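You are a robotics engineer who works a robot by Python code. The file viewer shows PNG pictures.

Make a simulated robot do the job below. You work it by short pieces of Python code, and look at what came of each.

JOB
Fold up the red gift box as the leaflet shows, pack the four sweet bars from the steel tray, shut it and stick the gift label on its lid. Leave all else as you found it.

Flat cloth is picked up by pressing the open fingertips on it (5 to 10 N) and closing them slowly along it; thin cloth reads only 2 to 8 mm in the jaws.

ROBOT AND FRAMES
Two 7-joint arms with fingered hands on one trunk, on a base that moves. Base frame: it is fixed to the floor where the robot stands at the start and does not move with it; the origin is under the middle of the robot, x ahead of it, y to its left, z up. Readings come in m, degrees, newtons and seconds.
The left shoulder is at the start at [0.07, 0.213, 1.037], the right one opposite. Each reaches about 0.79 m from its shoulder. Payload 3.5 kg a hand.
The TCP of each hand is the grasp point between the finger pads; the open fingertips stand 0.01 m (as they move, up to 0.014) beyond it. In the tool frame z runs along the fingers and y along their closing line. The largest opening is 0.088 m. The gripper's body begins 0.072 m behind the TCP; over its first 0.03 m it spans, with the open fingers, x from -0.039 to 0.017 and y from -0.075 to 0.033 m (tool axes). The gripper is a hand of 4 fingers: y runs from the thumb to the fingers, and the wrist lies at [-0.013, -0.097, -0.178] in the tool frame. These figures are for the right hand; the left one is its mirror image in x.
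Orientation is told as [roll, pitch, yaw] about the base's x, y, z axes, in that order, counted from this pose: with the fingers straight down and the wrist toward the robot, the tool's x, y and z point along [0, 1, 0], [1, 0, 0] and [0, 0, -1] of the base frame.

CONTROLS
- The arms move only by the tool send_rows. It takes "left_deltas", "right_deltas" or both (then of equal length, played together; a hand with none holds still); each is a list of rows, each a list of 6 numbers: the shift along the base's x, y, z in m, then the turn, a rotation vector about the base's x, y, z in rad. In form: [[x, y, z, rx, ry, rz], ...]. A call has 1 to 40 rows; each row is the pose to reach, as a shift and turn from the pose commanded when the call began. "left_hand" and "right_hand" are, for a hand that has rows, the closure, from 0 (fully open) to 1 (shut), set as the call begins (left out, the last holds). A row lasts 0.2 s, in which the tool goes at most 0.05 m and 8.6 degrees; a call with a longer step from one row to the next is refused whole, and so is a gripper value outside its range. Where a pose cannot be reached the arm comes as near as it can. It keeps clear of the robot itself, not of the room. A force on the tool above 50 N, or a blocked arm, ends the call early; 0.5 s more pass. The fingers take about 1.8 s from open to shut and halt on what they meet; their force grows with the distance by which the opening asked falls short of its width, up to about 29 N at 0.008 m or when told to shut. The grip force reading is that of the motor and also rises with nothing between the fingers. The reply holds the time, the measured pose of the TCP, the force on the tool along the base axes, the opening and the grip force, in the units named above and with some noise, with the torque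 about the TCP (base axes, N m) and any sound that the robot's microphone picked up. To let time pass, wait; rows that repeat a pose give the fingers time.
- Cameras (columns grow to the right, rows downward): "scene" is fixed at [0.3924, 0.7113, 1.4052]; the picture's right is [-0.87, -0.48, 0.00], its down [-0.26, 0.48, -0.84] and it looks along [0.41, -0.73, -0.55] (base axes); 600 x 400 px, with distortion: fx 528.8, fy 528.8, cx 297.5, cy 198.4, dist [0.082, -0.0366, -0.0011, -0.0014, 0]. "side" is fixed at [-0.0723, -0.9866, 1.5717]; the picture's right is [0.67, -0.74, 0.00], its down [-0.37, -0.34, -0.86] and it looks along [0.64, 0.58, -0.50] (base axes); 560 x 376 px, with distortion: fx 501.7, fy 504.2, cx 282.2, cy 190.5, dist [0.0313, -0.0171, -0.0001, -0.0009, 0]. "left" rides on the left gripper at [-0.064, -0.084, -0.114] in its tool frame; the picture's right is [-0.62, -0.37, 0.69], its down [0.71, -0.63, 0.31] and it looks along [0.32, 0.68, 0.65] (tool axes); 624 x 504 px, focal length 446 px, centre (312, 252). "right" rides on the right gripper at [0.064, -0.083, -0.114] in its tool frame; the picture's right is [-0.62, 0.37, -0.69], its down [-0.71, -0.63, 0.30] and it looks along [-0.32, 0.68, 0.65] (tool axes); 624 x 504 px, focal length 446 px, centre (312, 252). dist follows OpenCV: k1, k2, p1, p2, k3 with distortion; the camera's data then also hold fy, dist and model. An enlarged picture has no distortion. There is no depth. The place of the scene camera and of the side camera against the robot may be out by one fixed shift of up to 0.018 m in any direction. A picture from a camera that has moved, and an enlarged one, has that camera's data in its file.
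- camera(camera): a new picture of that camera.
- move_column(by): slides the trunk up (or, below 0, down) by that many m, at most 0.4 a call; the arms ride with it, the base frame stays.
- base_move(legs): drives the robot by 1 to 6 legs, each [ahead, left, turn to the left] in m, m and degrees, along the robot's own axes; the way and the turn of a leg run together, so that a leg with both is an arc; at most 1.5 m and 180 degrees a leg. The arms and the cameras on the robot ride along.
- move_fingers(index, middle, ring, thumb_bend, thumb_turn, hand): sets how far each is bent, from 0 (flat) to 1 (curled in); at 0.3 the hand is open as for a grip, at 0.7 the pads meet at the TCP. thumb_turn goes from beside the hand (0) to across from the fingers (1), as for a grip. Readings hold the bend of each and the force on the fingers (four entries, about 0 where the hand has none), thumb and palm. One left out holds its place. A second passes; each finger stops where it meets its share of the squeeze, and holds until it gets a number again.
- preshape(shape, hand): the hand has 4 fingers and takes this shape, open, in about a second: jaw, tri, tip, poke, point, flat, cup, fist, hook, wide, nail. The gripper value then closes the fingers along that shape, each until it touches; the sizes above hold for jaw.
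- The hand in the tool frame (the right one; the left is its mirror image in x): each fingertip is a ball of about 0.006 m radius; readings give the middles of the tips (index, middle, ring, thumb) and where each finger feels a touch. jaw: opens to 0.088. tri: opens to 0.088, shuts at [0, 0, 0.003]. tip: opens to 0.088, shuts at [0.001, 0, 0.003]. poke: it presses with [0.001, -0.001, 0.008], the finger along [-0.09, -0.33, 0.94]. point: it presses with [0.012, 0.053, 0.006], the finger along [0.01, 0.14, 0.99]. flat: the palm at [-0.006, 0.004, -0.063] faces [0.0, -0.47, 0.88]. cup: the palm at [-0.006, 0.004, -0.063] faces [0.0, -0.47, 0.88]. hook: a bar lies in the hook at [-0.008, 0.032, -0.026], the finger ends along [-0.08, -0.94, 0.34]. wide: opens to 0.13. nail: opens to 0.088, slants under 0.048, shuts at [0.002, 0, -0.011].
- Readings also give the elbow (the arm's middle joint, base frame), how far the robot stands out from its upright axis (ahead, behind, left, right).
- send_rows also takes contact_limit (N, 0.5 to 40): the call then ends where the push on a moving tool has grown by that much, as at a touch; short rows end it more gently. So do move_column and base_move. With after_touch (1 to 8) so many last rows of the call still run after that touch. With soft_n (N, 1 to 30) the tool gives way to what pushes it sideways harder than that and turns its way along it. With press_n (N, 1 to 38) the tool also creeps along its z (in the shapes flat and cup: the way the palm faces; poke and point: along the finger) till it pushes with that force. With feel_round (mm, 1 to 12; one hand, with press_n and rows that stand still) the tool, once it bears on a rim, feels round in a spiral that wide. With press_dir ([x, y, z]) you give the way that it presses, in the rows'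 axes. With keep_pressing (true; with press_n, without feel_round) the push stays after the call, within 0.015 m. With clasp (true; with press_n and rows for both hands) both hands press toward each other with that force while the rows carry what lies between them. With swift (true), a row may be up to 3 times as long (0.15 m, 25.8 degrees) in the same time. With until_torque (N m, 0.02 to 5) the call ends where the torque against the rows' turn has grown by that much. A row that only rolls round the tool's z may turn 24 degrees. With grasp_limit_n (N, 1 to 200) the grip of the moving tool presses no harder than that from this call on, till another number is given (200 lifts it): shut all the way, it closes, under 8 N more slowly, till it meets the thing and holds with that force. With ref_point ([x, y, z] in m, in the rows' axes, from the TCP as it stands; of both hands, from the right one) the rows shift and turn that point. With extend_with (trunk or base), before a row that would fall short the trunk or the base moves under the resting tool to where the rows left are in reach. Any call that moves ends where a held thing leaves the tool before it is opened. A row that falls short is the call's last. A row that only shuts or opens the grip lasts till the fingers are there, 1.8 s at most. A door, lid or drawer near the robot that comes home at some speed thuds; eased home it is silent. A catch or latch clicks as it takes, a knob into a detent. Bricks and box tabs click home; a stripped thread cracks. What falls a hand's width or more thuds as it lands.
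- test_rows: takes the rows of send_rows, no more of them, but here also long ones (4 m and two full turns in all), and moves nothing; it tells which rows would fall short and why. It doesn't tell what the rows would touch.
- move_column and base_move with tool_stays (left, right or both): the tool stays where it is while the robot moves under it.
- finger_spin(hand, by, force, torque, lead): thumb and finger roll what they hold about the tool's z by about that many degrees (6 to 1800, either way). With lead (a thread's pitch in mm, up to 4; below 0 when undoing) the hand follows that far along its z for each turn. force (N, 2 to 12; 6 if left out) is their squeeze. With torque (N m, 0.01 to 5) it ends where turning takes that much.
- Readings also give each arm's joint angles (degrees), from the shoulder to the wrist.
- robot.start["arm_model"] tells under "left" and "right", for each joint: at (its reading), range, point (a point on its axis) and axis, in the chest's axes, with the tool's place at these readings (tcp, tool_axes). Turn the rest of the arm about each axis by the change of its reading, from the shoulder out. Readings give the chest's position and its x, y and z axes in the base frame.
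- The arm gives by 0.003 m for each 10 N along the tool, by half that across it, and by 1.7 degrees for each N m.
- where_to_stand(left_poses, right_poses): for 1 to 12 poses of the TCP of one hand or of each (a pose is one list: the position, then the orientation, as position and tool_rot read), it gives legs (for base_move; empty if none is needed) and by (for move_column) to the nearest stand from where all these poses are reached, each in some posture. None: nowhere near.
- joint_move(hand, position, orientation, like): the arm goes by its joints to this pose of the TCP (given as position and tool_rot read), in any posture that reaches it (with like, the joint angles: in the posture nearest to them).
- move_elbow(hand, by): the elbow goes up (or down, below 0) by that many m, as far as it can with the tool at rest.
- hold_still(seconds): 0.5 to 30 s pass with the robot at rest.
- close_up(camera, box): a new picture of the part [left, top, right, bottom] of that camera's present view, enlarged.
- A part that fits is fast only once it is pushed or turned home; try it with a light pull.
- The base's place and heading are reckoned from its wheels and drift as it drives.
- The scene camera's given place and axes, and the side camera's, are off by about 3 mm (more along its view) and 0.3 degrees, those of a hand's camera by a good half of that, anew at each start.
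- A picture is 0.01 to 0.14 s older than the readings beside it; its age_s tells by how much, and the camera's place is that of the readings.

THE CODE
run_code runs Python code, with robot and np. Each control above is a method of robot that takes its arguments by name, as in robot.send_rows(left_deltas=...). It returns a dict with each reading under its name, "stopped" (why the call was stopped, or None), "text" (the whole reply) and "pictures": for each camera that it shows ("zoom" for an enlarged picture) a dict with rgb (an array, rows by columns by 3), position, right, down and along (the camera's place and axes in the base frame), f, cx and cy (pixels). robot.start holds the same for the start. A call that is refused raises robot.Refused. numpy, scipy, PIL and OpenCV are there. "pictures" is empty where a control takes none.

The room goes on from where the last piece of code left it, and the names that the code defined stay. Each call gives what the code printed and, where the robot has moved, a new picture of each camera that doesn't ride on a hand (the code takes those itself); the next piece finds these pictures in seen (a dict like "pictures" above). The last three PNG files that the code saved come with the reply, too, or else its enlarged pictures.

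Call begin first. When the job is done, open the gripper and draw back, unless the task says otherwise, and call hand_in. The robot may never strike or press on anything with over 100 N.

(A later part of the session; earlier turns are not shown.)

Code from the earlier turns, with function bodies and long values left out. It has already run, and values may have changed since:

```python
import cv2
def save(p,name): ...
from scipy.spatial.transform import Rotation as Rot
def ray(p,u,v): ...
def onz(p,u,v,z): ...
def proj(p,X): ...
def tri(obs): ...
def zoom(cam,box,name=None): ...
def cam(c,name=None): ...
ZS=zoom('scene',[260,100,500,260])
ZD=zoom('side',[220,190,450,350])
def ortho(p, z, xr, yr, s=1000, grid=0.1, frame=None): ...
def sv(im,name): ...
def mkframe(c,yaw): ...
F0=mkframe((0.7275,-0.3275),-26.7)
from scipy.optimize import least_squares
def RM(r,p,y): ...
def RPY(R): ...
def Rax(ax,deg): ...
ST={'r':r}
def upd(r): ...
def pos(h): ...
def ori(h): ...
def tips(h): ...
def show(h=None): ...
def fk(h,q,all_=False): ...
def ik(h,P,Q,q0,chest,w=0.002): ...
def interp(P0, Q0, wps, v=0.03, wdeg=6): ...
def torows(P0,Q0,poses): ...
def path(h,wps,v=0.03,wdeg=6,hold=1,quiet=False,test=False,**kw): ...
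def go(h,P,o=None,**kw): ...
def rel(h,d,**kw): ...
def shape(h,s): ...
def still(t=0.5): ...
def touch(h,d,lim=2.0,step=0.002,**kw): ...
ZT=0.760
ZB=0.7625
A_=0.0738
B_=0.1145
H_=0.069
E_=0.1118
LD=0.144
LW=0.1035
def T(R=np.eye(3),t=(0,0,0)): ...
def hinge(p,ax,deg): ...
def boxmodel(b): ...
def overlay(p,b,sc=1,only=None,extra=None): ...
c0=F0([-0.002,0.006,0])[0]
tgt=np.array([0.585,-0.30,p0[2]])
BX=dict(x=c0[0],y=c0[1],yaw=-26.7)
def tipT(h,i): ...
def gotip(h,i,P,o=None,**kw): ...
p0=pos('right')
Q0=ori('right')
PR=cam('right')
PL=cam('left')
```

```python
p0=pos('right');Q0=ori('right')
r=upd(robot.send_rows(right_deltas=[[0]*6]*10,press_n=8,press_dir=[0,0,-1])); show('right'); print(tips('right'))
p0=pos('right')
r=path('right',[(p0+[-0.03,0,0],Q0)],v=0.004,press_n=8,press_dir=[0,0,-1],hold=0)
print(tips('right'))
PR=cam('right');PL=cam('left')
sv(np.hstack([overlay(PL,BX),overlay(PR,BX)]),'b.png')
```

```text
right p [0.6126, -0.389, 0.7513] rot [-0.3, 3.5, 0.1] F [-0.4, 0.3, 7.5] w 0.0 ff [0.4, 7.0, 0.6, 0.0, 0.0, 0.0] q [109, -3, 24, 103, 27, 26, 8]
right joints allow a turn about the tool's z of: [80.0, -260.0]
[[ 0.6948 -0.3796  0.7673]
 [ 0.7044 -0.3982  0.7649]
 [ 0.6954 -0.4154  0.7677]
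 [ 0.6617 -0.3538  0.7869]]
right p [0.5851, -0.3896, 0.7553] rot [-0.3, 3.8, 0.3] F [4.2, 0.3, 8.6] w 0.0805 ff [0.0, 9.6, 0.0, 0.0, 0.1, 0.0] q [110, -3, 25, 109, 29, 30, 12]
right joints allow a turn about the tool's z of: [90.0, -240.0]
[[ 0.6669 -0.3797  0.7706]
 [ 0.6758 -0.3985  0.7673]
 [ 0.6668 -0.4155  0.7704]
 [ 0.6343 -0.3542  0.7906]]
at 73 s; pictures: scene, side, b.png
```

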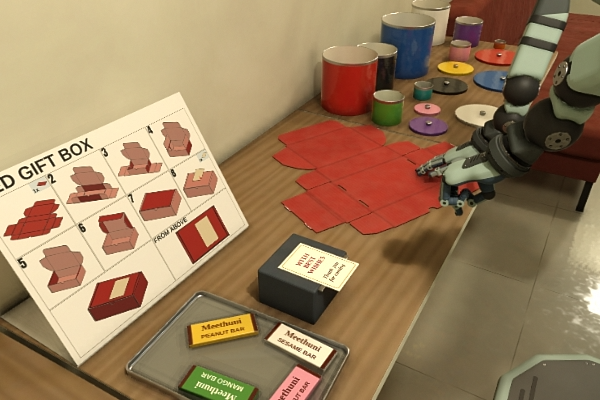

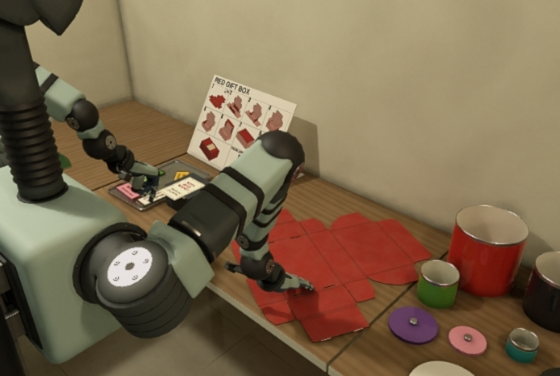

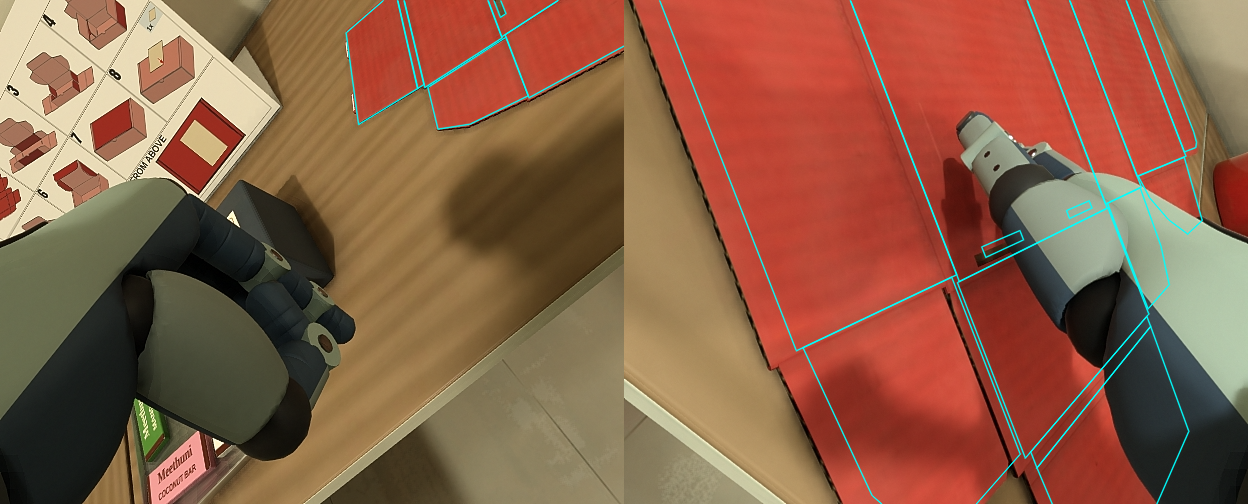

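```python
from scipy.ndimage import map_coordinates, gaussian_filter
def redness(p):
    a=p['rgb'].astype(float); return (a[...,0]-a[...,1])/(a[...,0]+a[...,1]+10)
def outline_pts(b,names=None,step=0.008):
    m=boxmodel(b); out=[]
    for n,(P,M) in m.items():
        if n.startswith('slot') or (names and n not in names): continue
        for i in range(len(P)):
            a,c=P[i],P[(i+1)%len(P)]; L=np.linalg.norm(c-a); k=max(1,int(L/step))
            if L<0.01: continue
            for j in range(k): out.append((n,i,(j+.5)/k))
    return out
def evalpts(b,ids,d=0.0):
    m=boxmodel(b); return np.array([m[n][0][i]*(1-t-d)+m[n][0][(i+1)%len(m[n][0])]*(t+d) for n,i,t in ids])
def edge_obs(p,b,ids,rng=10,lo=0.27,hi=0.42):
    rd=redness(p); X=evalpts(b,ids); uv=proj(p,X); tg=proj(p,evalpts(b,ids,0.01))-uv
    tg/=np.linalg.norm(tg,axis=1)[:,None]+1e-12; nr=np.c_[-tg[:,1],tg[:,0]]
    dep=(X-p['position'])@p['along']; s=np.arange(-rng-4,rng+4.01,0.5); res=[]; Hh,W=rd.shape; rgb=p['rgb'].astype(float)
    for k in range(len(ids)):
        q=uv[k]+s[:,None]*nr[k]
        if dep[k]<0.03 or q.min()<1 or q[:,0].max()>W-2 or q[:,1].max()>Hh-2: continue
        v=map_coordinates(rd,[q[:,1],q[:,0]],order=1); th=0.35
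        cr=[j for j in range(8,len(s)-9) if (v[j]-th)*(v[j+1]-th)<0]
        if len(cr)!=1: continue
        j=cr[0]; a_,b_=v[j-7:j-3].mean(),v[j+5:j+9].mean()
        if not(0.08<min(a_,b_)<lo and max(a_,b_)>hi): continue
        t=s[j]+0.5*(th-v[j])/(v[j+1]-v[j]); res.append((ids[k],uv[k]+t*nr[k],nr[k]))
    return res
def fitbox(pics,b,keys=('x','y','yaw'),names=None,rngs=(14,8,4),verbose=True):
    b=dict(b); ids=outline_pts(b,names); sc=np.array([0.001 if k in 'xyz' and len(k)==1 else 0.5 for k in keys])
    for rng in rngs:
        obs=[edge_obs(p,b,ids,rng) for p in pics]
        def f(x):
            bb=dict(b); bb.update({k:b.get(k,ZB-0.001 if k=='z' else 0)+x[i]*sc[i] for i,k in enumerate(keys)})
            return np.concatenate([((proj(p,evalpts(bb,[o[0] for o in ob]))-np.array([o[1] for o in ob]))*np.array([o[2] for o in ob])).sum(1) for p,ob in zip(pics,obs) if ob]+[x*0.02])
        s=least_squares(f,np.zeros(len(keys)),loss='soft_l1',f_scale=1.0,diff_step=None,x_scale=1.0)
        b.update({k:float(b.get(k,ZB-0.001 if k=='z' else 0)+s.x[i]*sc[i]) for i,k in enumerate(keys)})
    if verbose: print('fit',{k:round(b[k],4) for k in keys},'n',[len(o) for o in obs],'med',np.median(np.abs(s.fun)).round(2))
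    return b
def adj(p,c):
    q=dict(p); R=Rot.from_rotvec(np.radians(c[3:6])).as_matrix()
    q['position']=np.array(p['position'])+np.array(c[:3])
    for k in('right','down','along'): q[k]=R@np.array(p[k])
    return q
def fitcam(p,b,c0=np.zeros(6),rngs=(25,14,8,4),names=None,wr=3):
    c=np.array(c0,float); ids=outline_pts(b,names); sc=np.array([.001]*3+[1]*3)
    for rng in rngs:
        ob=edge_obs(adj(p,c),b,ids,rng); X=evalpts(b,[o[0] for o in ob]); U=np.array([o[1] for o in ob]);N=np.array([o[2] for o in ob])
        s=least_squares(lambda x:np.r_[((proj(adj(p,x*sc),X)-U)*N).sum(1),x[3:]*wr,x[:3]*0.05],c/sc,loss='soft_l1'); c=s.x*sc
    print('cam',c,len(ob),np.median(np.abs(s.fun))); return c
B0=dict(x=c0[0],y=c0[1],yaw=-26.7)
CAL={'scene':fitcam(ZS,B0),'side':fitcam(ZD,B0)}
def zoomc(c,box,name=None): return adj(zoom(c,box,name),CAL[c])
rel('right',(0,0,0.05),quiet=True)
go('right',(0.58,-0.52,0.93),(0,10,0),v=0.04,quiet=True); shape('right','point'); shape('left','point')
still()
ZS1=zoomc('scene',[260,100,520,273]); PR=cam('right');PL=cam('left')
BX=fitbox([PL,PR],BX); _=fitbox([ZS1],BX)
sv(np.hstack([overlay(PL,BX),overlay(PR,BX)]),'b.png'); sv(overlay(ZS1,BX),'a.png')
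print(ST['r']['left_fingertips'],ST['r']['right_fingertips'])
```

```text
cam [-0.0069 -0.0121  0.0093  0.5205 -0.1744  0.4219] 154 0.3794225279594353
cam [ 0.01    0.0103  0.0098 -0.2148  0.0832 -0.0183] 219 0.28805009615010213
fit {'x': 0.722, 'y': -0.3188, 'yaw': -28.0422} n [24, 56] med 0.5
fit {'x': 0.7193, 'y': -0.3217, 'yaw': -27.558} n [143] med 0.33
[[-0.0112, 0.0534, 0.0004], [0.0082, -0.0056, -0.0483], [0.0214, -0.0079, -0.0535], [-0.0162, 0.0263, -0.0224]] [[0.0104, 0.0514, 0.0003], [-0.0079, -0.0062, -0.0481], [-0.0203, -0.0088, -0.0522], [0.0149, 0.0267, -0.0237]]
at 79 s; pictures: scene, side, b.png, a.png
```

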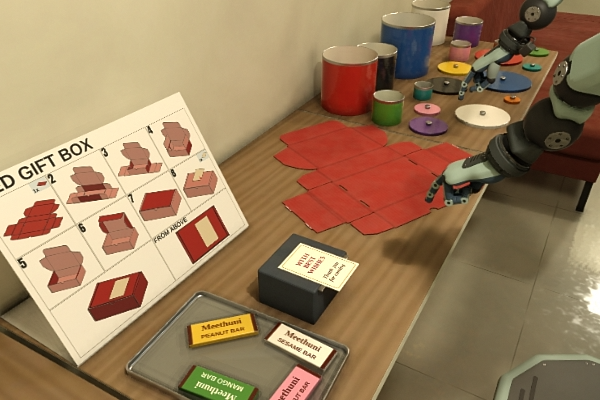

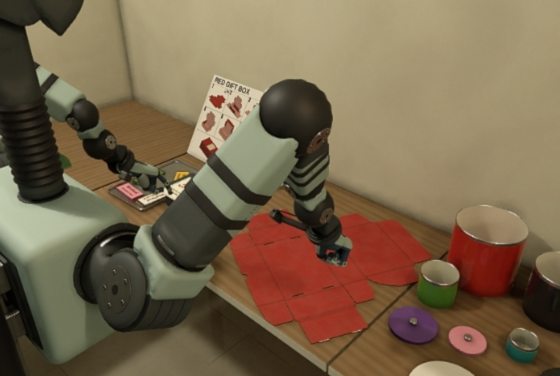

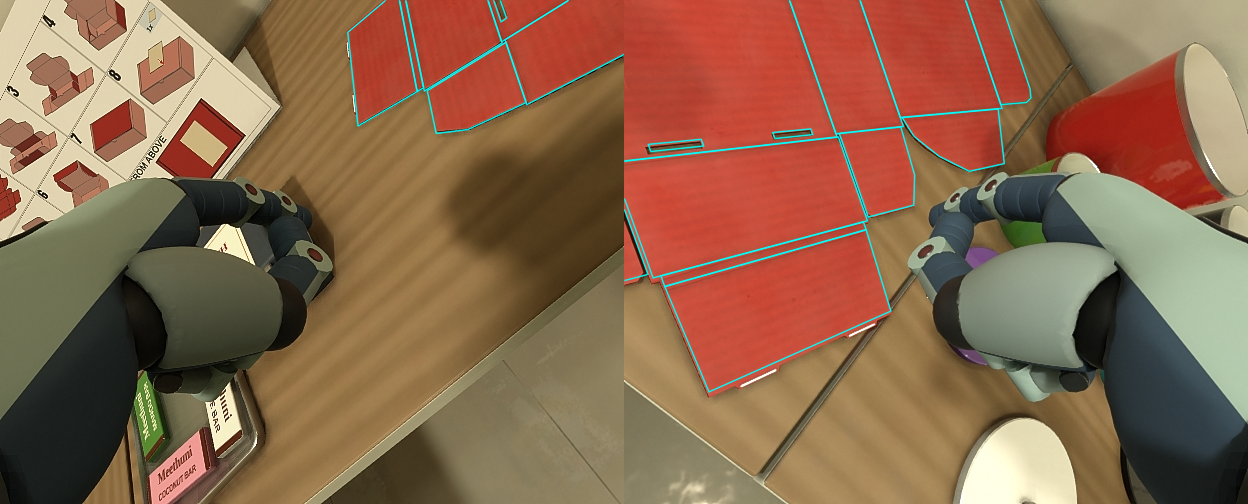

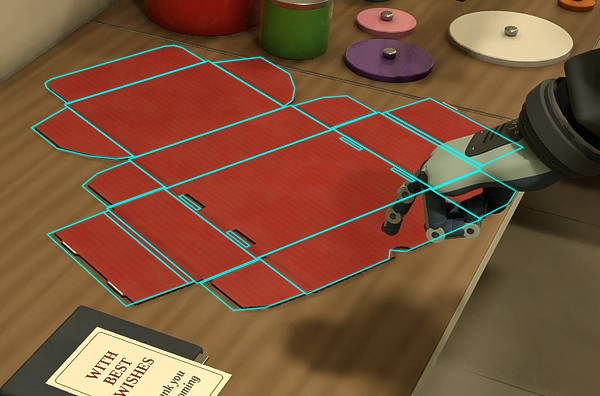

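```python
BX=fitbox([ZS1],BX)
def W(b,u,v,w=None):
    p=mkframe((b['x'],b['y']),b['yaw'])([u,v,0])[0]; p[2]=ZT+(w or 0); return p
pl=W(BX,0.085,0.196,0.03); pr=W(BX,0.085,-0.196,0.03); print(pl,pr)
gotip('left',0,pl,(0,0,-10),test=True); gotip('right',0,pr,(0,0,0),test=True)
```

```text
fit {'x': 0.7193, 'y': -0.3217, 'yaw': -27.558} n [143] med 0.33
[ 0.8853 -0.1873  0.79  ] [ 0.704  -0.5348  0.79  ]
every row is in reach
left fingertips at the last pose, as now bent (base frame): [[0.884, -0.188, 0.792], [0.829, -0.16, 0.84], [0.83, -0.146, 0.845], [0.857, -0.188, 0.814]]
every row is in reach
right fingertips at the last pose, as now bent (base frame): [[0.705, -0.532, 0.788], [0.647, -0.552, 0.836], [0.645, -0.565, 0.841], [0.679, -0.528, 0.811]]
at 79 s; pictures: scene, side
```

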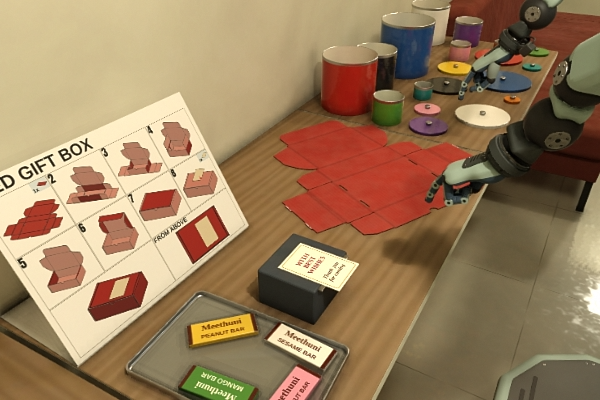

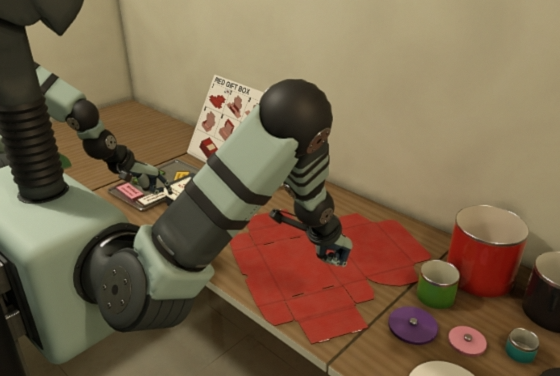

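```python
gotip('left',0,(0.72,-0.17,0.90),(0,0,-10),v=0.04,quiet=True)
gotip('left',0,pl+[0,0,-0.008],(0,0,-10),v=0.03,quiet=True)
gotip('right',0,pr+[0,0,-0.008],(0,0,0),v=0.03,quiet=True)
still()
gotip('left',0,pl+[0,0,-0.012],(0,0,-10),quiet=True);gotip('right',0,pr+[0,0,-0.012],(0,0,0),quiet=True)
touch('left',(0,0,-0.018),2.2,step=0.001); show('left'); print(tips('left')[0])
touch('right',(0,0,-0.018),2.2,step=0.001); show('right'); print(tips('right')[0])
PR=cam('right');PL=cam('left')
sv(np.hstack([overlay(PL,BX),overlay(PR,BX)]),'b.png')
zoom('scene',[260,100,520,273],'a.png');
```

```text
left p [0.8355, -0.1656, 0.7647] rot [-0.2, -0.1, -10.3] F [-0.1, 0.8, 2.8] w 0.0 ff [2.3, 0.0, 0.1, 0.0, 0.0, 0.0] q [83, -1, 24, 25, 12, -19, -28]
STOPPED stopped in row 16 (left hand): the force on the tool changed by as much as was asked; the commanded pose now lies on the row's line, as far along as the tool got
left joints allow a turn about the tool's z of: [10.0, -20.0] | stopped in row 16 (left hand): the force on the tool changed by as much as was asked; the commanded pose now lies on the row's line, as far along as the tool got
[ 0.8857 -0.1864  0.7647]
right p [0.6512, -0.5455, 0.7643] rot [-0.2, -0.3, 0.1] F [-1.7, -0.8, 1.6] w 0.0001 ff [1.9, 0.0, 0.0, 0.0, 0.0, 0.1] q [112, 23, 13, 102, 7, 26, -23]
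STOPPED stopped in row 18 (right hand): the force on the tool changed by as much as was asked; the commanded pose now lies on the row's line, as far along as the tool got
right joints allow a turn about the tool's z of: [110.0, -150.0] | stopped in row 18 (right hand): the force on the tool changed by as much as was asked; the commanded pose now lies on the row's line, as far along as the tool got
[ 0.7037 -0.5326  0.7651]
at 95 s; pictures: scene, side, b.png, a.png
```

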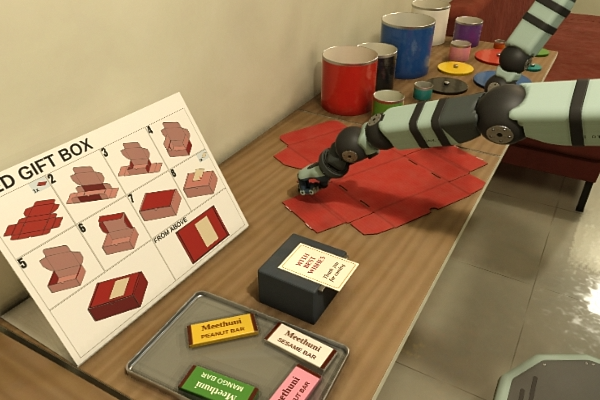

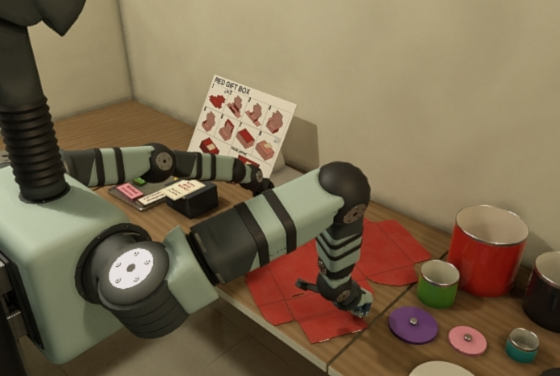

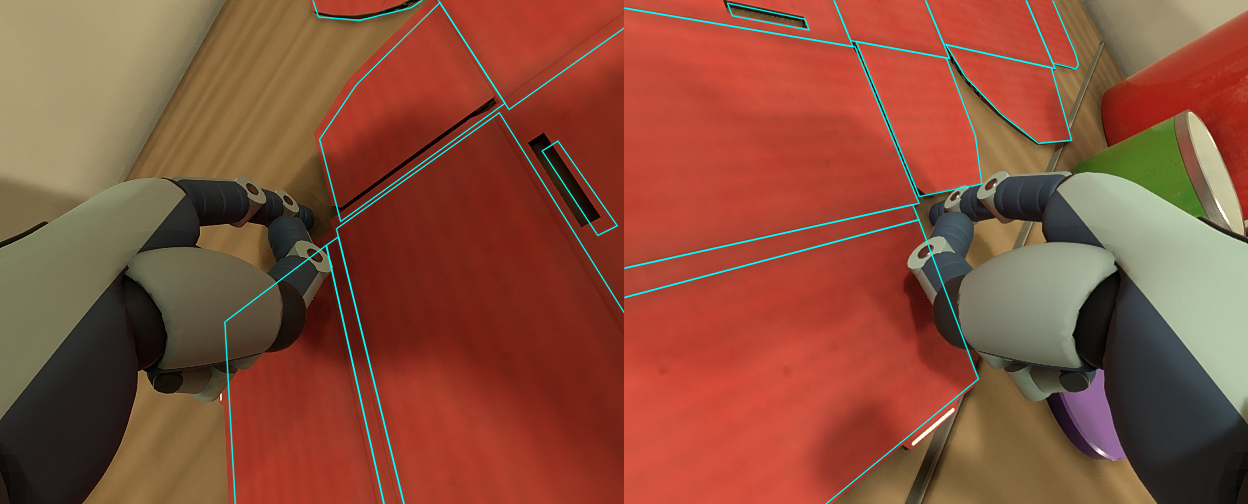

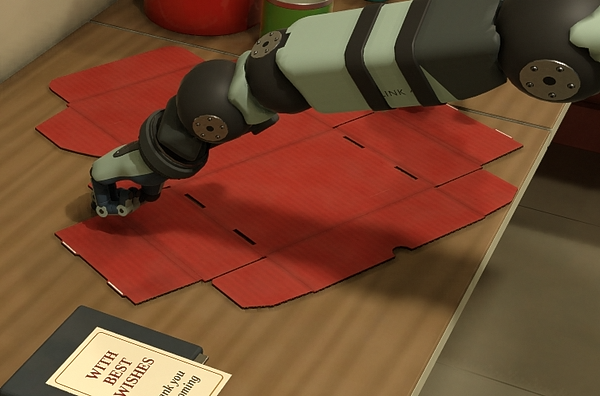

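```python
def both(Lp,Rp,quiet=False,test=False,**kw):
    PL0,QL0,PR0,QR0=pos('left'),ori('left'),pos('right'),ori('right')
    assert len(Lp)==len(Rp)
    if test:
        k=max(1,len(Lp)//30); print(robot.test_rows(left_deltas=torows(PL0,QL0,Lp[::k][:39]+Lp[-1:]),right_deltas=torows(PR0,QR0,Rp[::k][:39]+Rp[-1:]))['text']); return
    while Lp:
        a,Lp=Lp[:40],Lp[40:]; b,Rp=Rp[:40],Rp[40:]
        r=upd(robot.send_rows(left_deltas=torows(PL0,QL0,a),right_deltas=torows(PR0,QR0,b),**kw))
        if r['stopped']: break
        (PL0,QL0),(PR0,QR0)=a[-1],b[-1]
    if not quiet: show()
    return r
tl,tr=tips('left')[0],tips('right')[0]; ol=pos('left')-tl; orr=pos('right')-tr
zl,zr=tl[2]+0.0007,tr[2]+0.0007
TG=dict(x=0.578,y=-0.305,yaw=0.3)
Lp=[];Rp=[]
for s in np.linspace(0,1,36):
    b={k:BX[k]+(TG[k]-BX[k])*s for k in TG}
    a=W(b,0.077,0.192);a[2]=zl; c=W(b,0.077,-0.190);c[2]=zr
    Lp.append((a+ol,ori('left')));Rp.append((c+orr,ori('right')))
Lp+=Lp[-1:];Rp+=Rp[-1:]
both(Lp,Rp)
print(tips('left')[0],tips('right')[0])
PR=cam('right');PL=cam('left')
sv(np.hstack([overlay(PL,TG),overlay(PR,TG)]),'b.png')
```

```text
left p [0.6049, -0.091, 0.7647] rot [-0.2, -0.1, -10.3] F [-0.3, 0.5, 1.5] w 0.0808 ff [0.9, 0.1, 0.0, 0.1, 0.0, 0.0] q [112, 28, 16, 112, 4, 32, -36]
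right p [0.6041, -0.5063, 0.7638] rot [-0.3, -0.3, 0.1] F [-0.1, 1.3, 1.7] w 0.0808 ff [0.9, 0.0, 0.1, 0.0, 0.0, 0.0] q [112, 20, 16, 113, 13, 37, -16]
left joints allow a turn about the tool's z of: [210.0, -230.0] | right joints allow a turn about the tool's z of: [220.0, -220.0]
[ 0.6534 -0.1104  0.7643] [ 0.6573 -0.4943  0.7653]
at 104 s; pictures: scene, side, b.png
```

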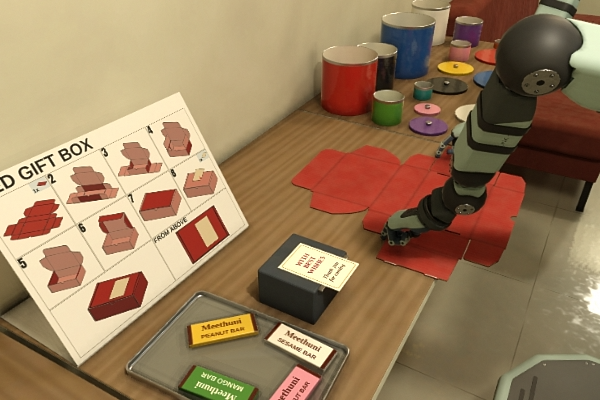

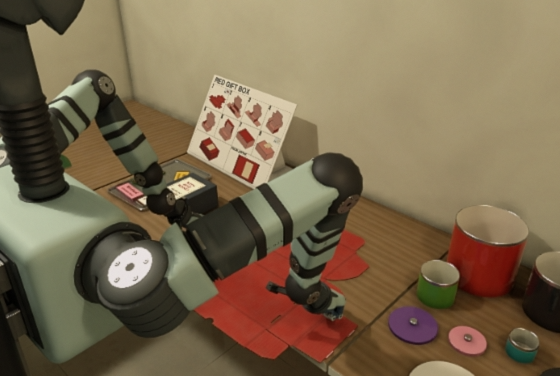

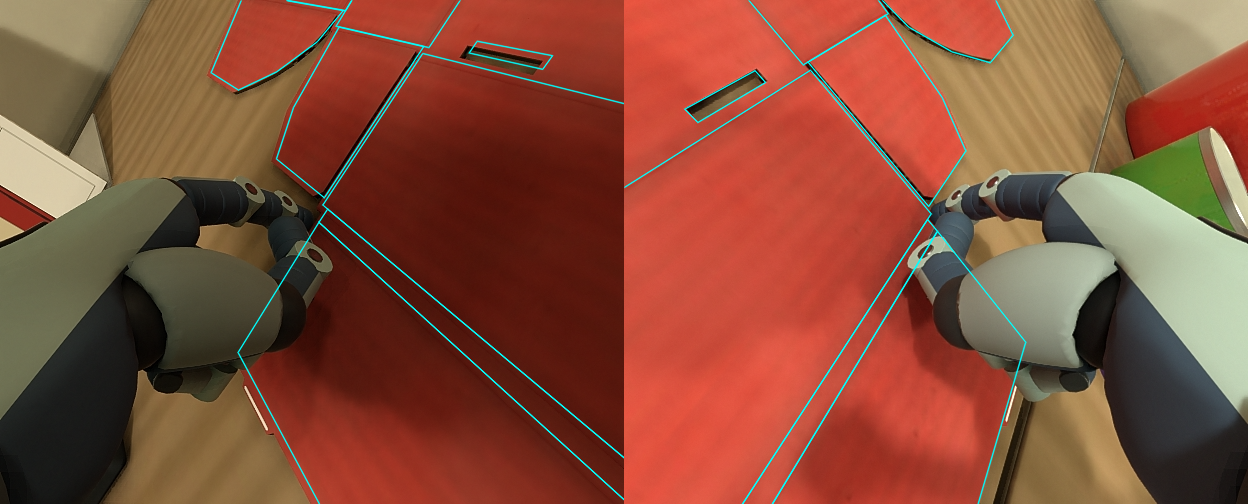

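```python
both(interp(pos('left'),ori('left'),[(pos('left')+[0.005,0.003,0.01],None),(pos('left')+[0.005,0.003,0.13],None)]),interp(pos('right'),ori('right'),[(pos('right')+[0.005,-0.003,0.01],None),(pos('right')+[0.005,-0.003,0.13],None)]),quiet=True)
still()
PR=cam('right');PL=cam('left')
BX=fitbox([PL,PR],TG)
sv(np.hstack([overlay(PL,BX),overlay(PR,BX)]),'b.png')
shape('left','jaw'); shape('right','flat'); upd(robot.send_rows(left_deltas=[[0]*6]*3,right_deltas=[[0]*6]*3,left_hand=0,right_hand=0))
go('left',W(BX,0.01,0.02,0.02),(0,0,-80),test=True)
for yaw in (0,30,45):
    gotip('right',1,W(BX,-0.13,-0.04,-0.025),(0,0,yaw),test=True)
```

```text
fit {'x': 0.5815, 'y': -0.3029, 'yaw': 0.3734} n [56, 21] med 0.39
every row is in reach
left fingertips at the last pose, as now bent (base frame): [[0.596, -0.332, 0.779], [0.61, -0.33, 0.778], [0.624, -0.327, 0.781], [0.583, -0.233, 0.779]]
right hand would fall short: row 9, 10, 11, 12, 13, 14 (row 9: the arm would meet the robot's body; short by 0.008 m and 0.0 degrees; another posture of the arm reaches the last pose; with extend_with the robot looks for a place from which the rows are in reach)
right fingertips at the last pose, as now bent (base frame): [[0.444, -0.325, 0.739], [0.452, -0.344, 0.734], [0.445, -0.363, 0.738], [0.411, -0.301, 0.757]]
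every row is in reach
right fingertips at the last pose, as now bent (base frame): [[0.436, -0.331, 0.739], [0.452, -0.344, 0.734], [0.456, -0.364, 0.738], [0.395, -0.327, 0.757]]
every row is in reach
right fingertips at the last pose, as now bent (base frame): [[0.433, -0.336, 0.739], [0.452, -0.344, 0.734], [0.461, -0.362, 0.738], [0.393, -0.342, 0.757]]
at 110 s; pictures: scene, side, b.png
```

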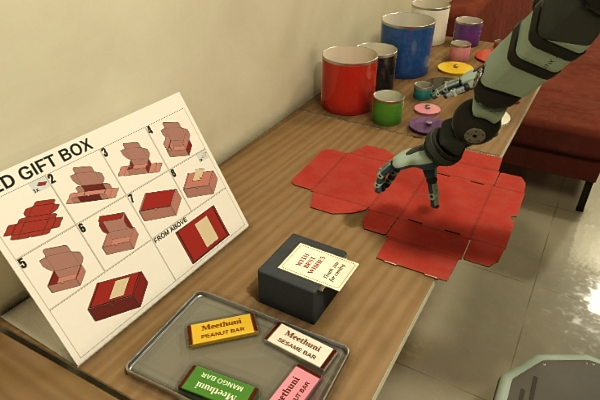

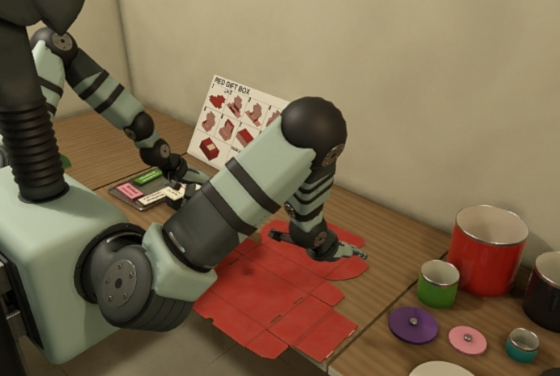

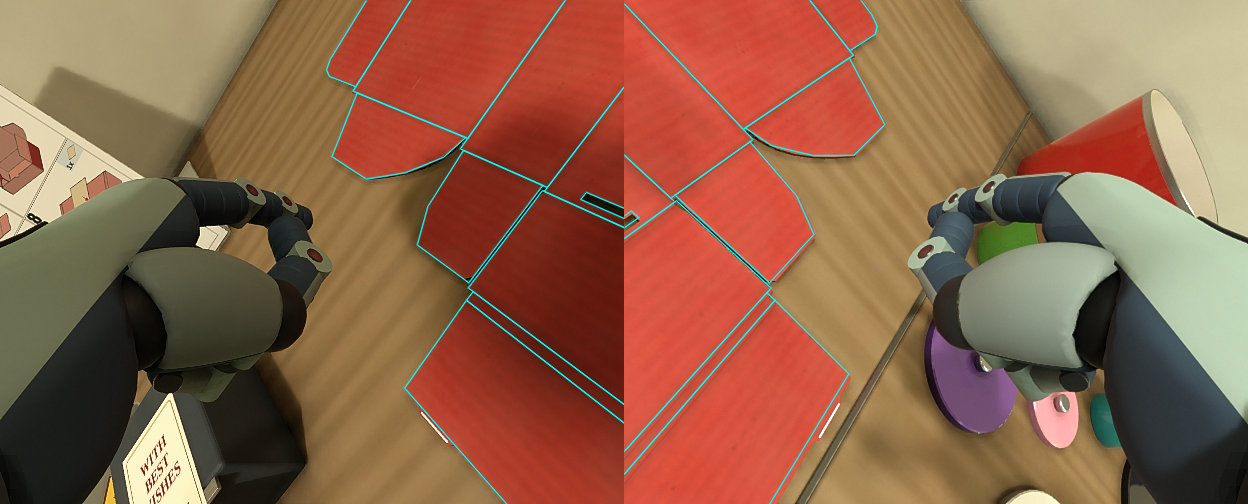

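```python
go('left',W(BX,0.012,0.0,0.10),(0,-2,-85),quiet=True)
go('left',W(BX,0.012,0.0,0.022),(0,-2,-85),quiet=True)
touch('left',(0,0,-0.016),2.5,step=0.001); 
def press(h,n,rows=8,keep=True,d=(0,0,-1)):
    r=upd(robot.send_rows(**{h+'_deltas':[[0]*6]*rows},press_n=n,press_dir=list(d),keep_pressing=keep)); show(h); return r
press('left',9); print(tips('left'))
gotip('right',1,W(BX,-0.175,-0.08,0.09),(0,0,40),quiet=True)
gotip('right',1,W(BX,-0.175,-0.05,-0.025),(0,0,40),quiet=True)
gotip('right',1,W(BX,-0.128,-0.035,-0.025),(0,0,40),v=0.015); print(tips('right'))
PR=cam('right');PL=cam('left')
sv(np.hstack([overlay(PL,BX),overlay(PR,BX)]),'b.png')
zoom('scene',[300,110,560,283],'a.png');
```

```text
left p [0.5929, -0.3023, 0.7717] rot [0.0, -1.9, -85.0] F [-1.1, 1.0, 8.6] w 0.0801 ff [0.0, 3.5, 0.0, 0.0, 5.4, 0.1] q [104, 7, 25, 88, -13, -14, -82]
left joints allow a turn about the tool's z of: [120.0, -130.0]
[[ 0.5925 -0.3524  0.7712]
 [ 0.6067 -0.3513  0.7699]
 [ 0.6197 -0.3501  0.7734]
 [ 0.5886 -0.2535  0.7692]]
right p [0.4893, -0.4714, 0.852] rot [0.0, 0.1, 18.8] F [0.6, -0.5, -0.2] w 0.0806 ff [0.0, 0.1, 0.2, 0.0, 0.1, 0.0] q [128, 40, 24, 144, 24, 42, -35]
right hand out of reach, approached as far as the arm can: row 2 (row 2: joint 4 at its end (1 is at the shoulder); short by 0.015 m and 2.0 degrees) | right joints allow a turn about the tool's z of: [0.0, -170.0]
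[[ 0.5618 -0.4365  0.8722]
 [ 0.5763 -0.4515  0.8681]
 [ 0.5756 -0.4713  0.872 ]
 [ 0.5241 -0.4238  0.8906]]
at 123 s; pictures: scene, side, b.png, a.png
```

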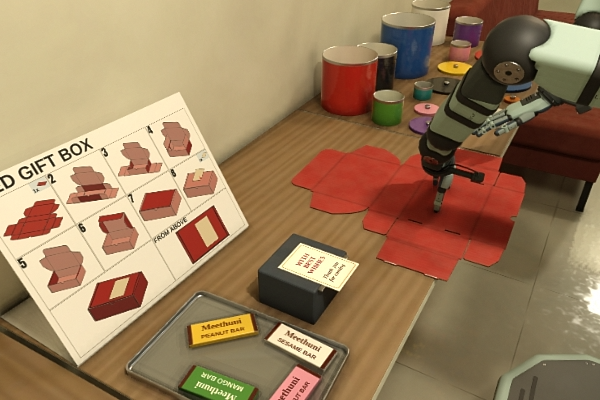

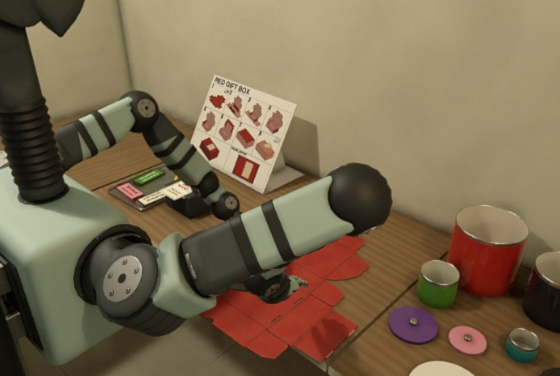

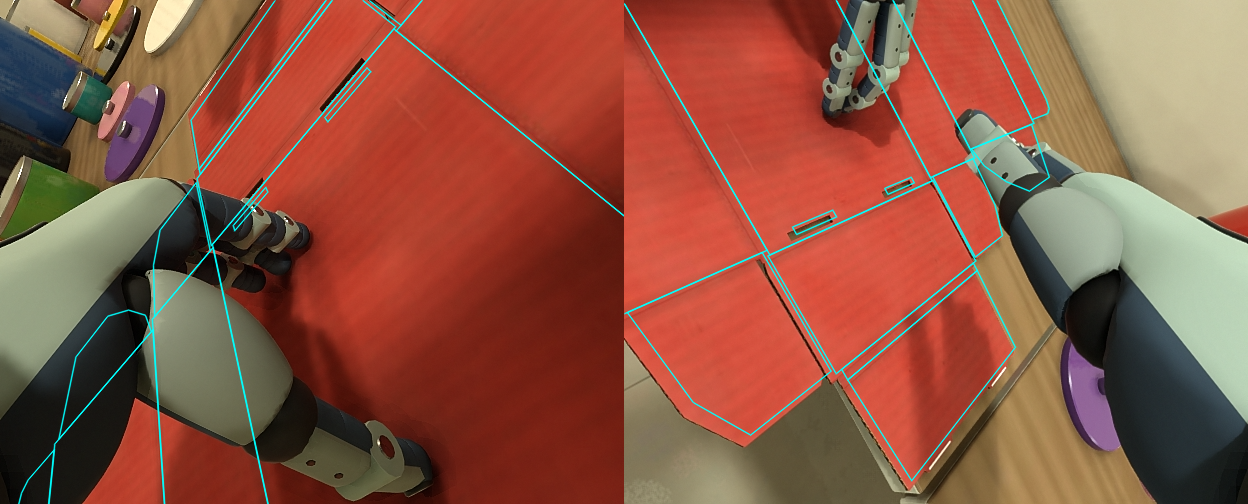

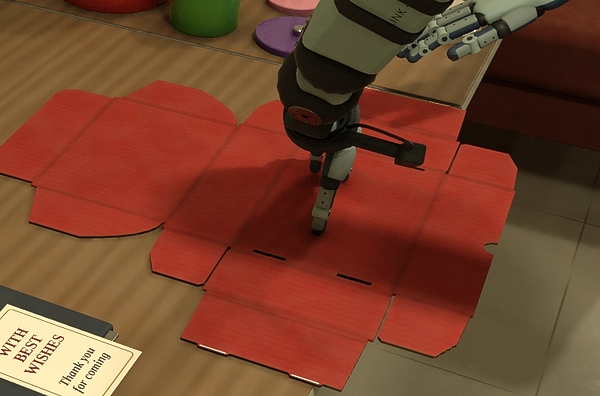

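```python
class Halt(Exception): pass
def check(r,allow=False):
    if 'out of reach' in r['text'] or (r['stopped'] and not allow):
        show(); raise Halt('stopped or short')
def path(h,wps,v=0.03,wdeg=6,hold=1,quiet=False,test=False,pre=True,**kw):
    P0,Q0=pos(h),ori(h)
    poses=interp(P0,Q0,wps,v,wdeg); poses+= [poses[-1]]*hold
    if test or pre:
        k=int(np.ceil(len(poses)/38))
        rr=robot.test_rows(**{h+'_deltas':torows(P0,Q0,poses[::k]+[poses[-1]])})
        ok='every row is in reach' in rr['text']
        if test: print(rr['text'].split('\n')[0]); return ok
        if not ok: print(rr['text']); raise Halt('not reachable')
    while poses:
        ch,poses=poses[:40],poses[40:]
        r=upd(robot.send_rows(**{h+'_deltas':torows(P0,Q0,ch)},**kw))
        check(r,'contact_limit' in kw)
        if r['stopped']: break
        P0,Q0=ch[-1]
    if not quiet: show(h)
    return r
rel('left',(0,0,0.10),quiet=True)
r=upd(robot.base_move(legs=[[-0.06,0,0]])); print(r['robot x, y, heading'])
shape('left','poke');shape('right','poke')
VL=[];VR=[]
go('right',(0.50,-0.60,0.95),(0,10,0),quiet=True)
for P,o in [((0.55,-0.20,0.90),(0,10,-30)),((0.50,-0.18,0.95),(0,20,-10)),((0.58,-0.22,0.98),(0,25,-60)),((0.48,-0.25,0.92),(0,0,-20)),((0.58,-0.25,0.90),(0,10,-85)),((0.50,-0.05,0.95),(0,10,-45))]:
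    go('left',P,o,v=0.04,wdeg=8,quiet=True); still(); VL.append(cam('left'))
go('left',(0.48,0.0,0.95),(0,10,0),v=0.04,wdeg=8,quiet=True)
for P,o in [((0.55,-0.40,0.90),(0,10,30)),((0.50,-0.42,0.95),(0,20,10)),((0.58,-0.38,0.98),(0,25,60)),((0.48,-0.35,0.92),(0,0,20)),((0.58,-0.35,0.90),(0,10,85)),((0.50,-0.55,0.95),(0,10,45))]:
    go('right',P,o,v=0.04,wdeg=8,quiet=True); still(); VR.append(cam('right'))
def grid(ims,n=3): 
    ims=list(ims)
    while len(ims)%n: ims.append(np.zeros_like(ims[0]))
    return np.vstack([np.hstack(ims[i:i+n]) for i in range(0,len(ims),n)])
sv(grid([overlay(p,BX) for p in VL]),'a.png'); sv(grid([overlay(p,BX) for p in VR]),'b.png')
```

```text
[0.0564, -0.3005, -0.1]
at 165 s; pictures: scene, side, a.png, b.png
```

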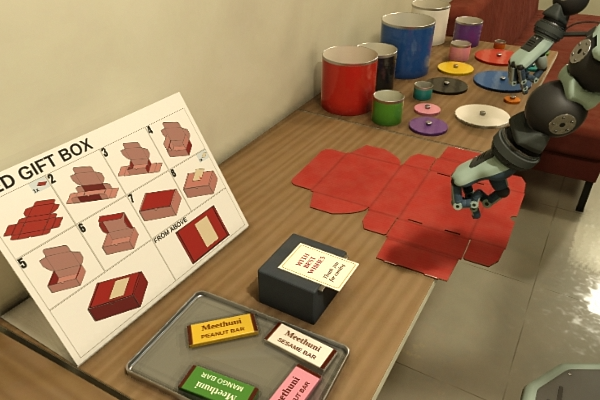

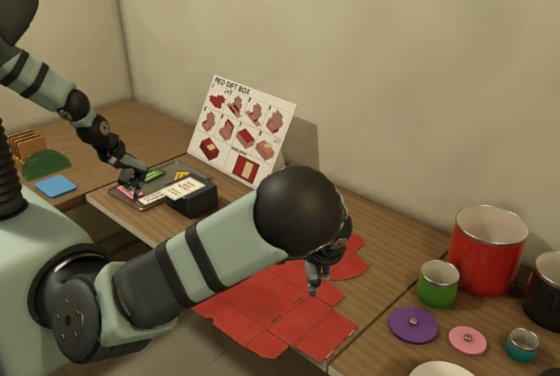

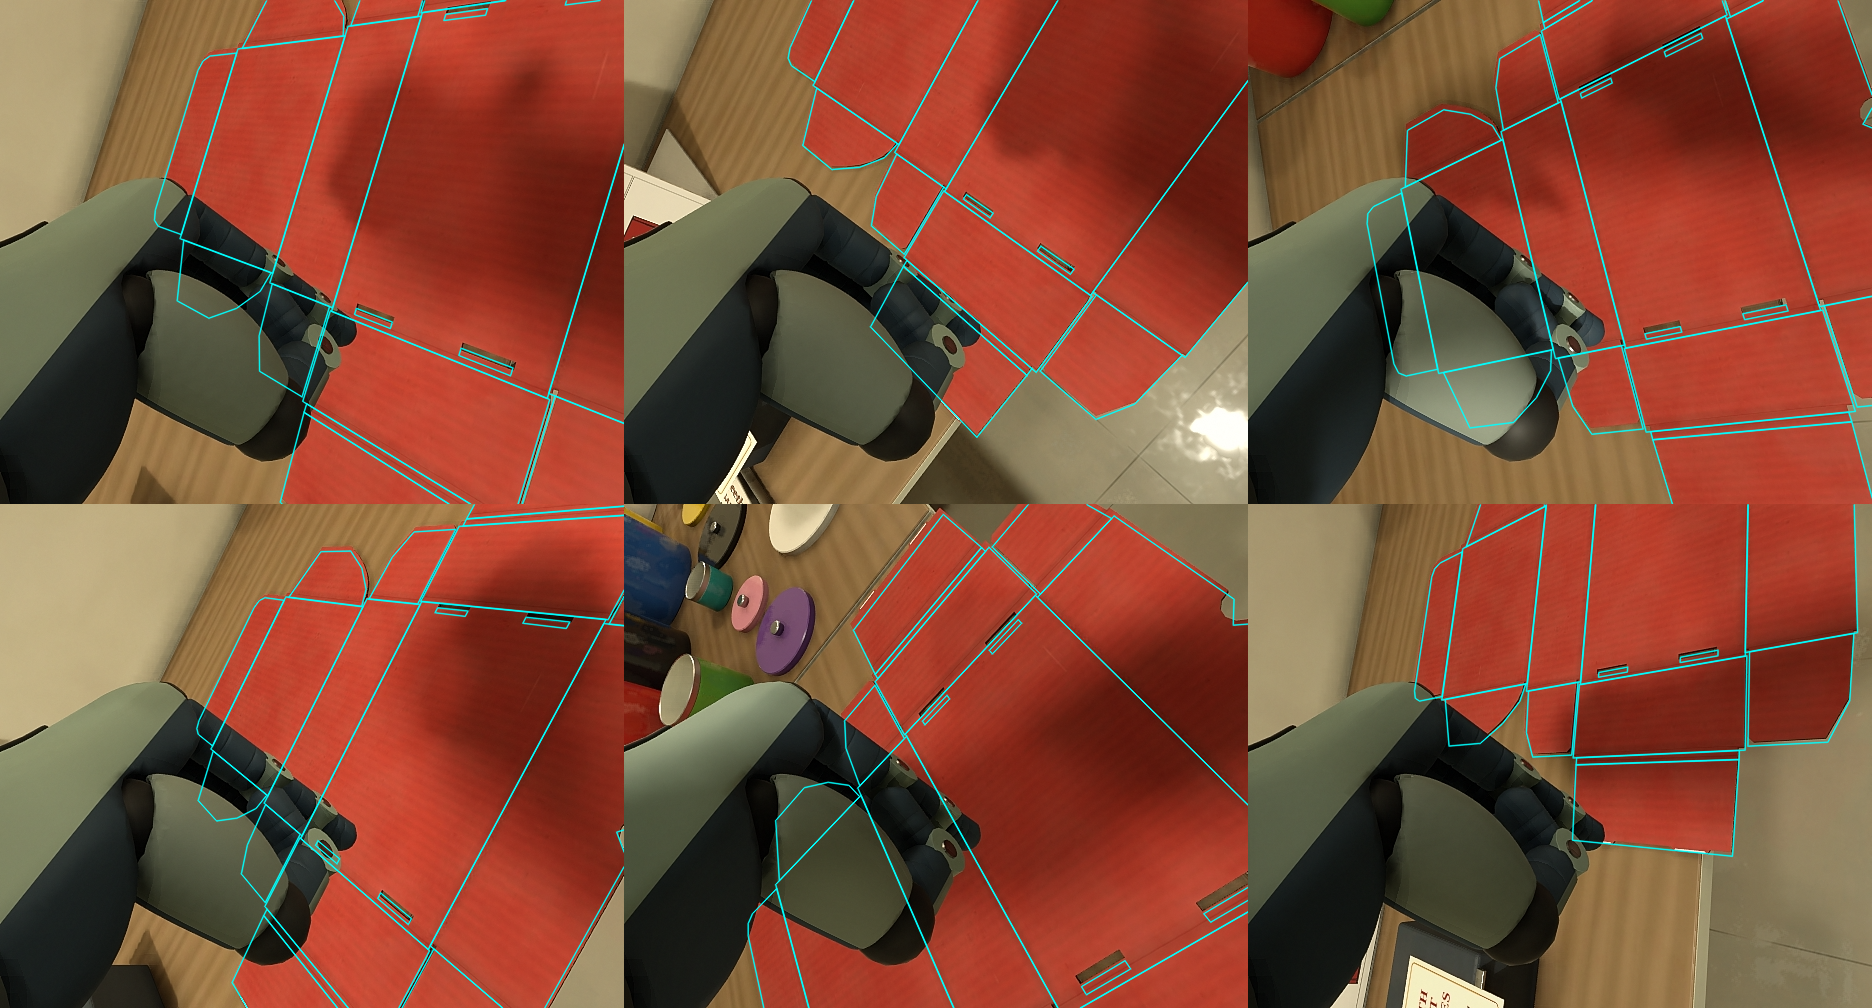

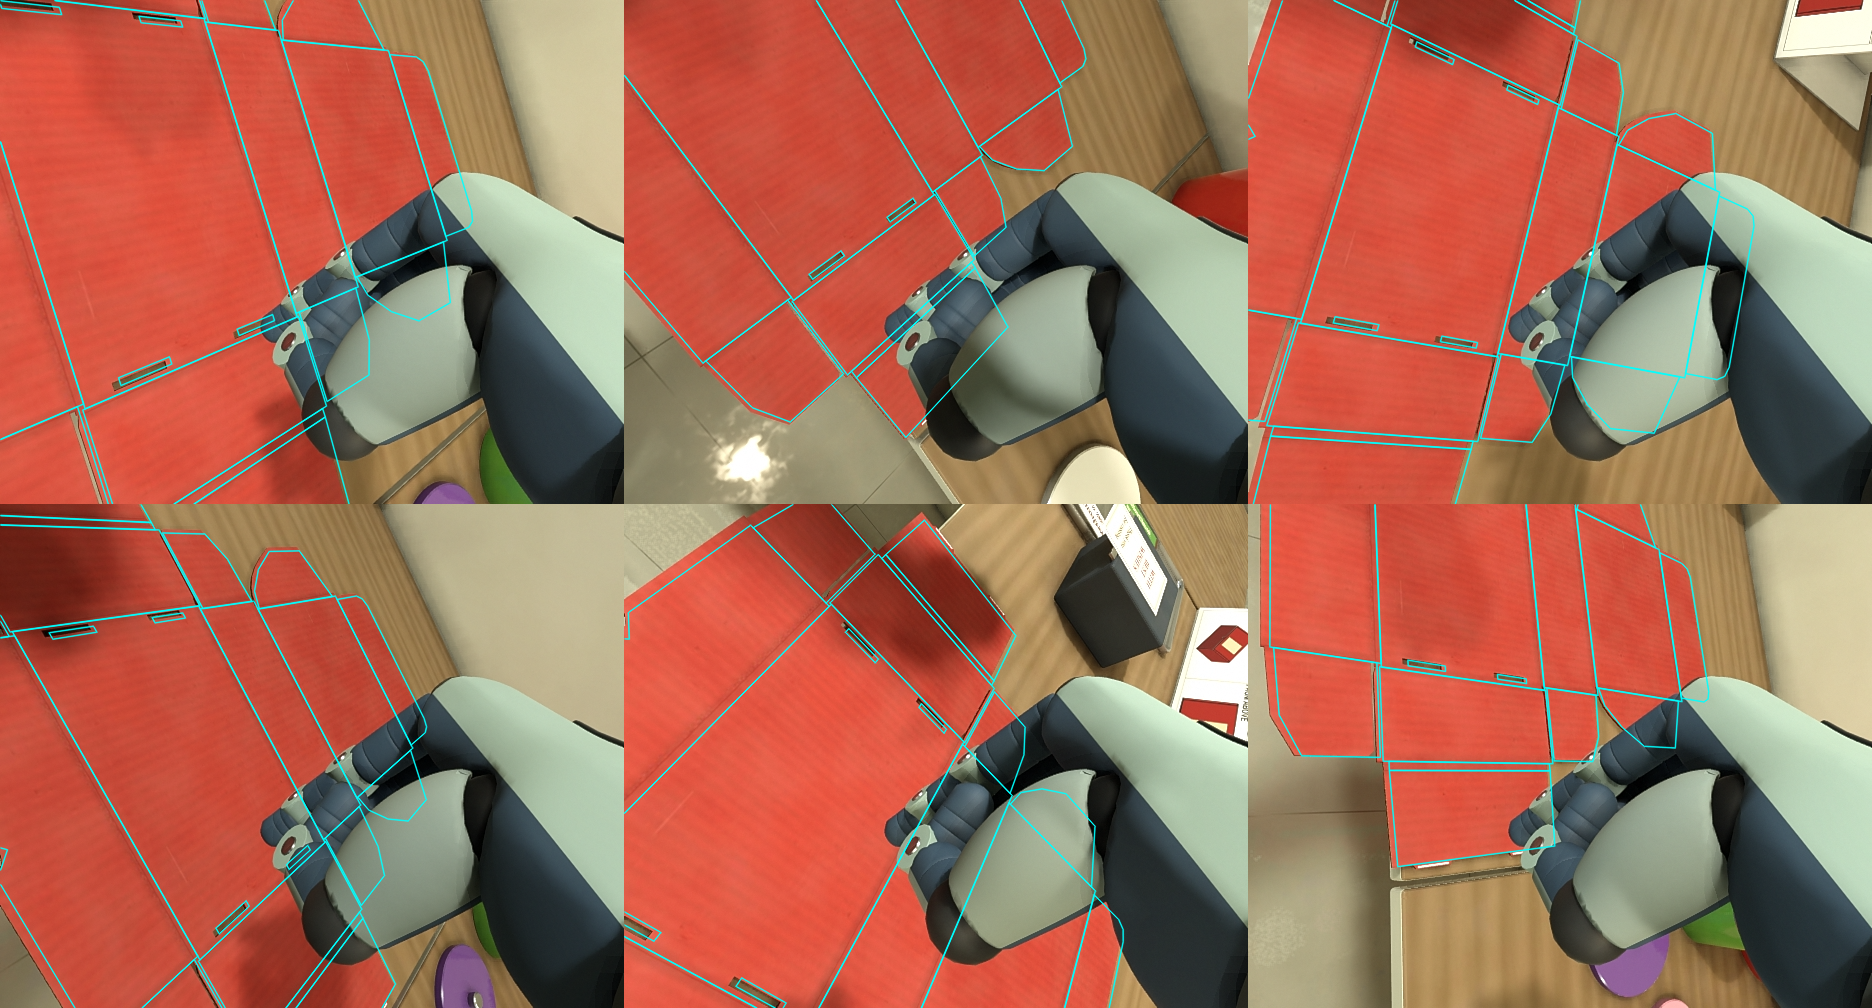

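```python
def edge_obs(p,b,ids,rng=10):
    a=p['rgb'].astype(float); rd=redness(p); df=gaussian_filter(a[...,0]-a[...,1],0.7)
    X=evalpts(b,ids); uv=proj(p,X); tg=proj(p,evalpts(b,ids,0.01))-uv
    tg/=np.linalg.norm(tg,axis=1)[:,None]+1e-12; nr=np.c_[-tg[:,1],tg[:,0]]
    m=boxmodel(b); cen={n:proj(p,P.mean(0))[0] for n,(P,M) in m.items()}
    dep=(X-p['position'])@p['along']; s=np.arange(-rng-8,rng+8.01,0.5); res=[]; Hh,Wd=rd.shape
    for k in range(len(ids)):
        n=nr[k]*np.sign((uv[k]-cen[ids[k][0]])@nr[k])   # outward
        q=uv[k]+s[:,None]*n
        if dep[k]<0.03 or q.min()<1 or q[:,0].max()>Wd-2 or q[:,1].max()>Hh-2: continue
        v=map_coordinates(df,[q[:,1],q[:,0]],order=1); r_=map_coordinates(rd,[q[:,1],q[:,0]],order=1)
        g=v[:-2]-v[2:]; g[:14]=0; g[-16:]=0; j=int(np.argmax(g))+1
        if g[j-1]<8 or j<=15 or j>=len(s)-18: continue
        if not(r_[j-14:j-4].min()>0.40 and 0.0<r_[j+10:j+16].mean()<0.27): continue
        d=(g[j-2]-g[j])/(2*(g[j-2]-2*g[j-1]+g[j])-1e-9)
        res.append((ids[k],uv[k]+(s[j]+0.5*d)*n,n))
    return res
def adjh(p,c):
    q=dict(p); M=np.array([p['right'],p['down'],p['along']]).T
    q['position']=np.array(p['position'])+M@c[:3]; M=M@Rot.from_rotvec(np.radians(c[3:6])).as_matrix()
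    q['right'],q['down'],q['along']=M.T; return q
x=np.zeros(16); ids=outline_pts(BX)
def unpack(x):
    b=dict(x=BX['x']+x[0]*.001,y=BX['y']+x[1]*.001,yaw=BX['yaw']+x[2],z=ZB+x[3]*.001)
    sc=np.array([.001]*3+[1]*3); return b,x[4:10]*sc,x[10:16]*sc
for rng in (12,8,4):
    b,cl,cr=unpack(x)
    obs=[edge_obs(adjh(p,cl),b,ids,rng) for p in VL]+[edge_obs(adjh(p,cr),b,ids,rng) for p in VR]
    def f(x):
        b,cl,cr=unpack(x); out=[]; m=boxmodel(b)
        for i,(p,ob) in enumerate(zip(VL+VR,obs)):
            if not ob: continue
            X=np.array([m[n][0][i_]*(1-t)+m[n][0][(i_+1)%len(m[n][0])]*t for (n,i_,t),_,_ in ob])
            out.append(((proj(adjh(p,cl if i<6 else cr),X)-np.array([o[1] for o in ob]))*np.array([o[2] for o in ob])).sum(1))
        return np.concatenate(out+[x[4:7]*.7,x[10:13]*.7,x[7:10]*6,x[13:16]*6])
    s=least_squares(f,x,loss='soft_l1'); x=s.x; print(x,[len(o) for o in obs],np.median(np.abs(s.fun)))
b,cl,cr=unpack(x); print(b)
sv(grid([overlay(adjh(p,cl),b) for p in VL[:3]]+[overlay(adjh(p,cr),b) for p in VR[3:]]),'a.png')
```

```text
[-3.3122 -2.9121 -0.1663 -4.9019  6.1456 -0.3082  2.7557 -0.2416 -0.0804  0.1785 -5.2041  1.5557  5.7432 -0.4129  0.3937  0.0628] [43, 82, 59, 73, 61, 93, 29, 58, 45, 60, 34, 60] 0.5516455457075908
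[-3.144  -2.9431 -0.2591 -4.7148  5.8191  0.1275  2.9217 -0.1503 -0.0733  0.2261 -5.2054  0.7813  5.7444 -0.5338  0.4235  0.1519] [41, 82, 62, 77, 54, 95, 29, 55, 45, 61, 46, 54] 0.5113273787110019
[-3.2596 -2.9151 -0.2643 -4.782   6.2207  0.1184  2.8715 -0.1467 -0.1027  0.2415 -5.4924  0.4862  5.5094 -0.5657  0.4355  0.1473] [39, 79, 64, 79, 56, 106, 27, 57, 44, 58, 47, 56] 0.5136654994921013
{'x': np.float64(0.578229801629007), 'y': np.float64(-0.3058171554463698), 'yaw': np.float64(0.10904937621756244), 'z': np.float64(0.7577180127819262)}
at 165 s; pictures: a.png
```

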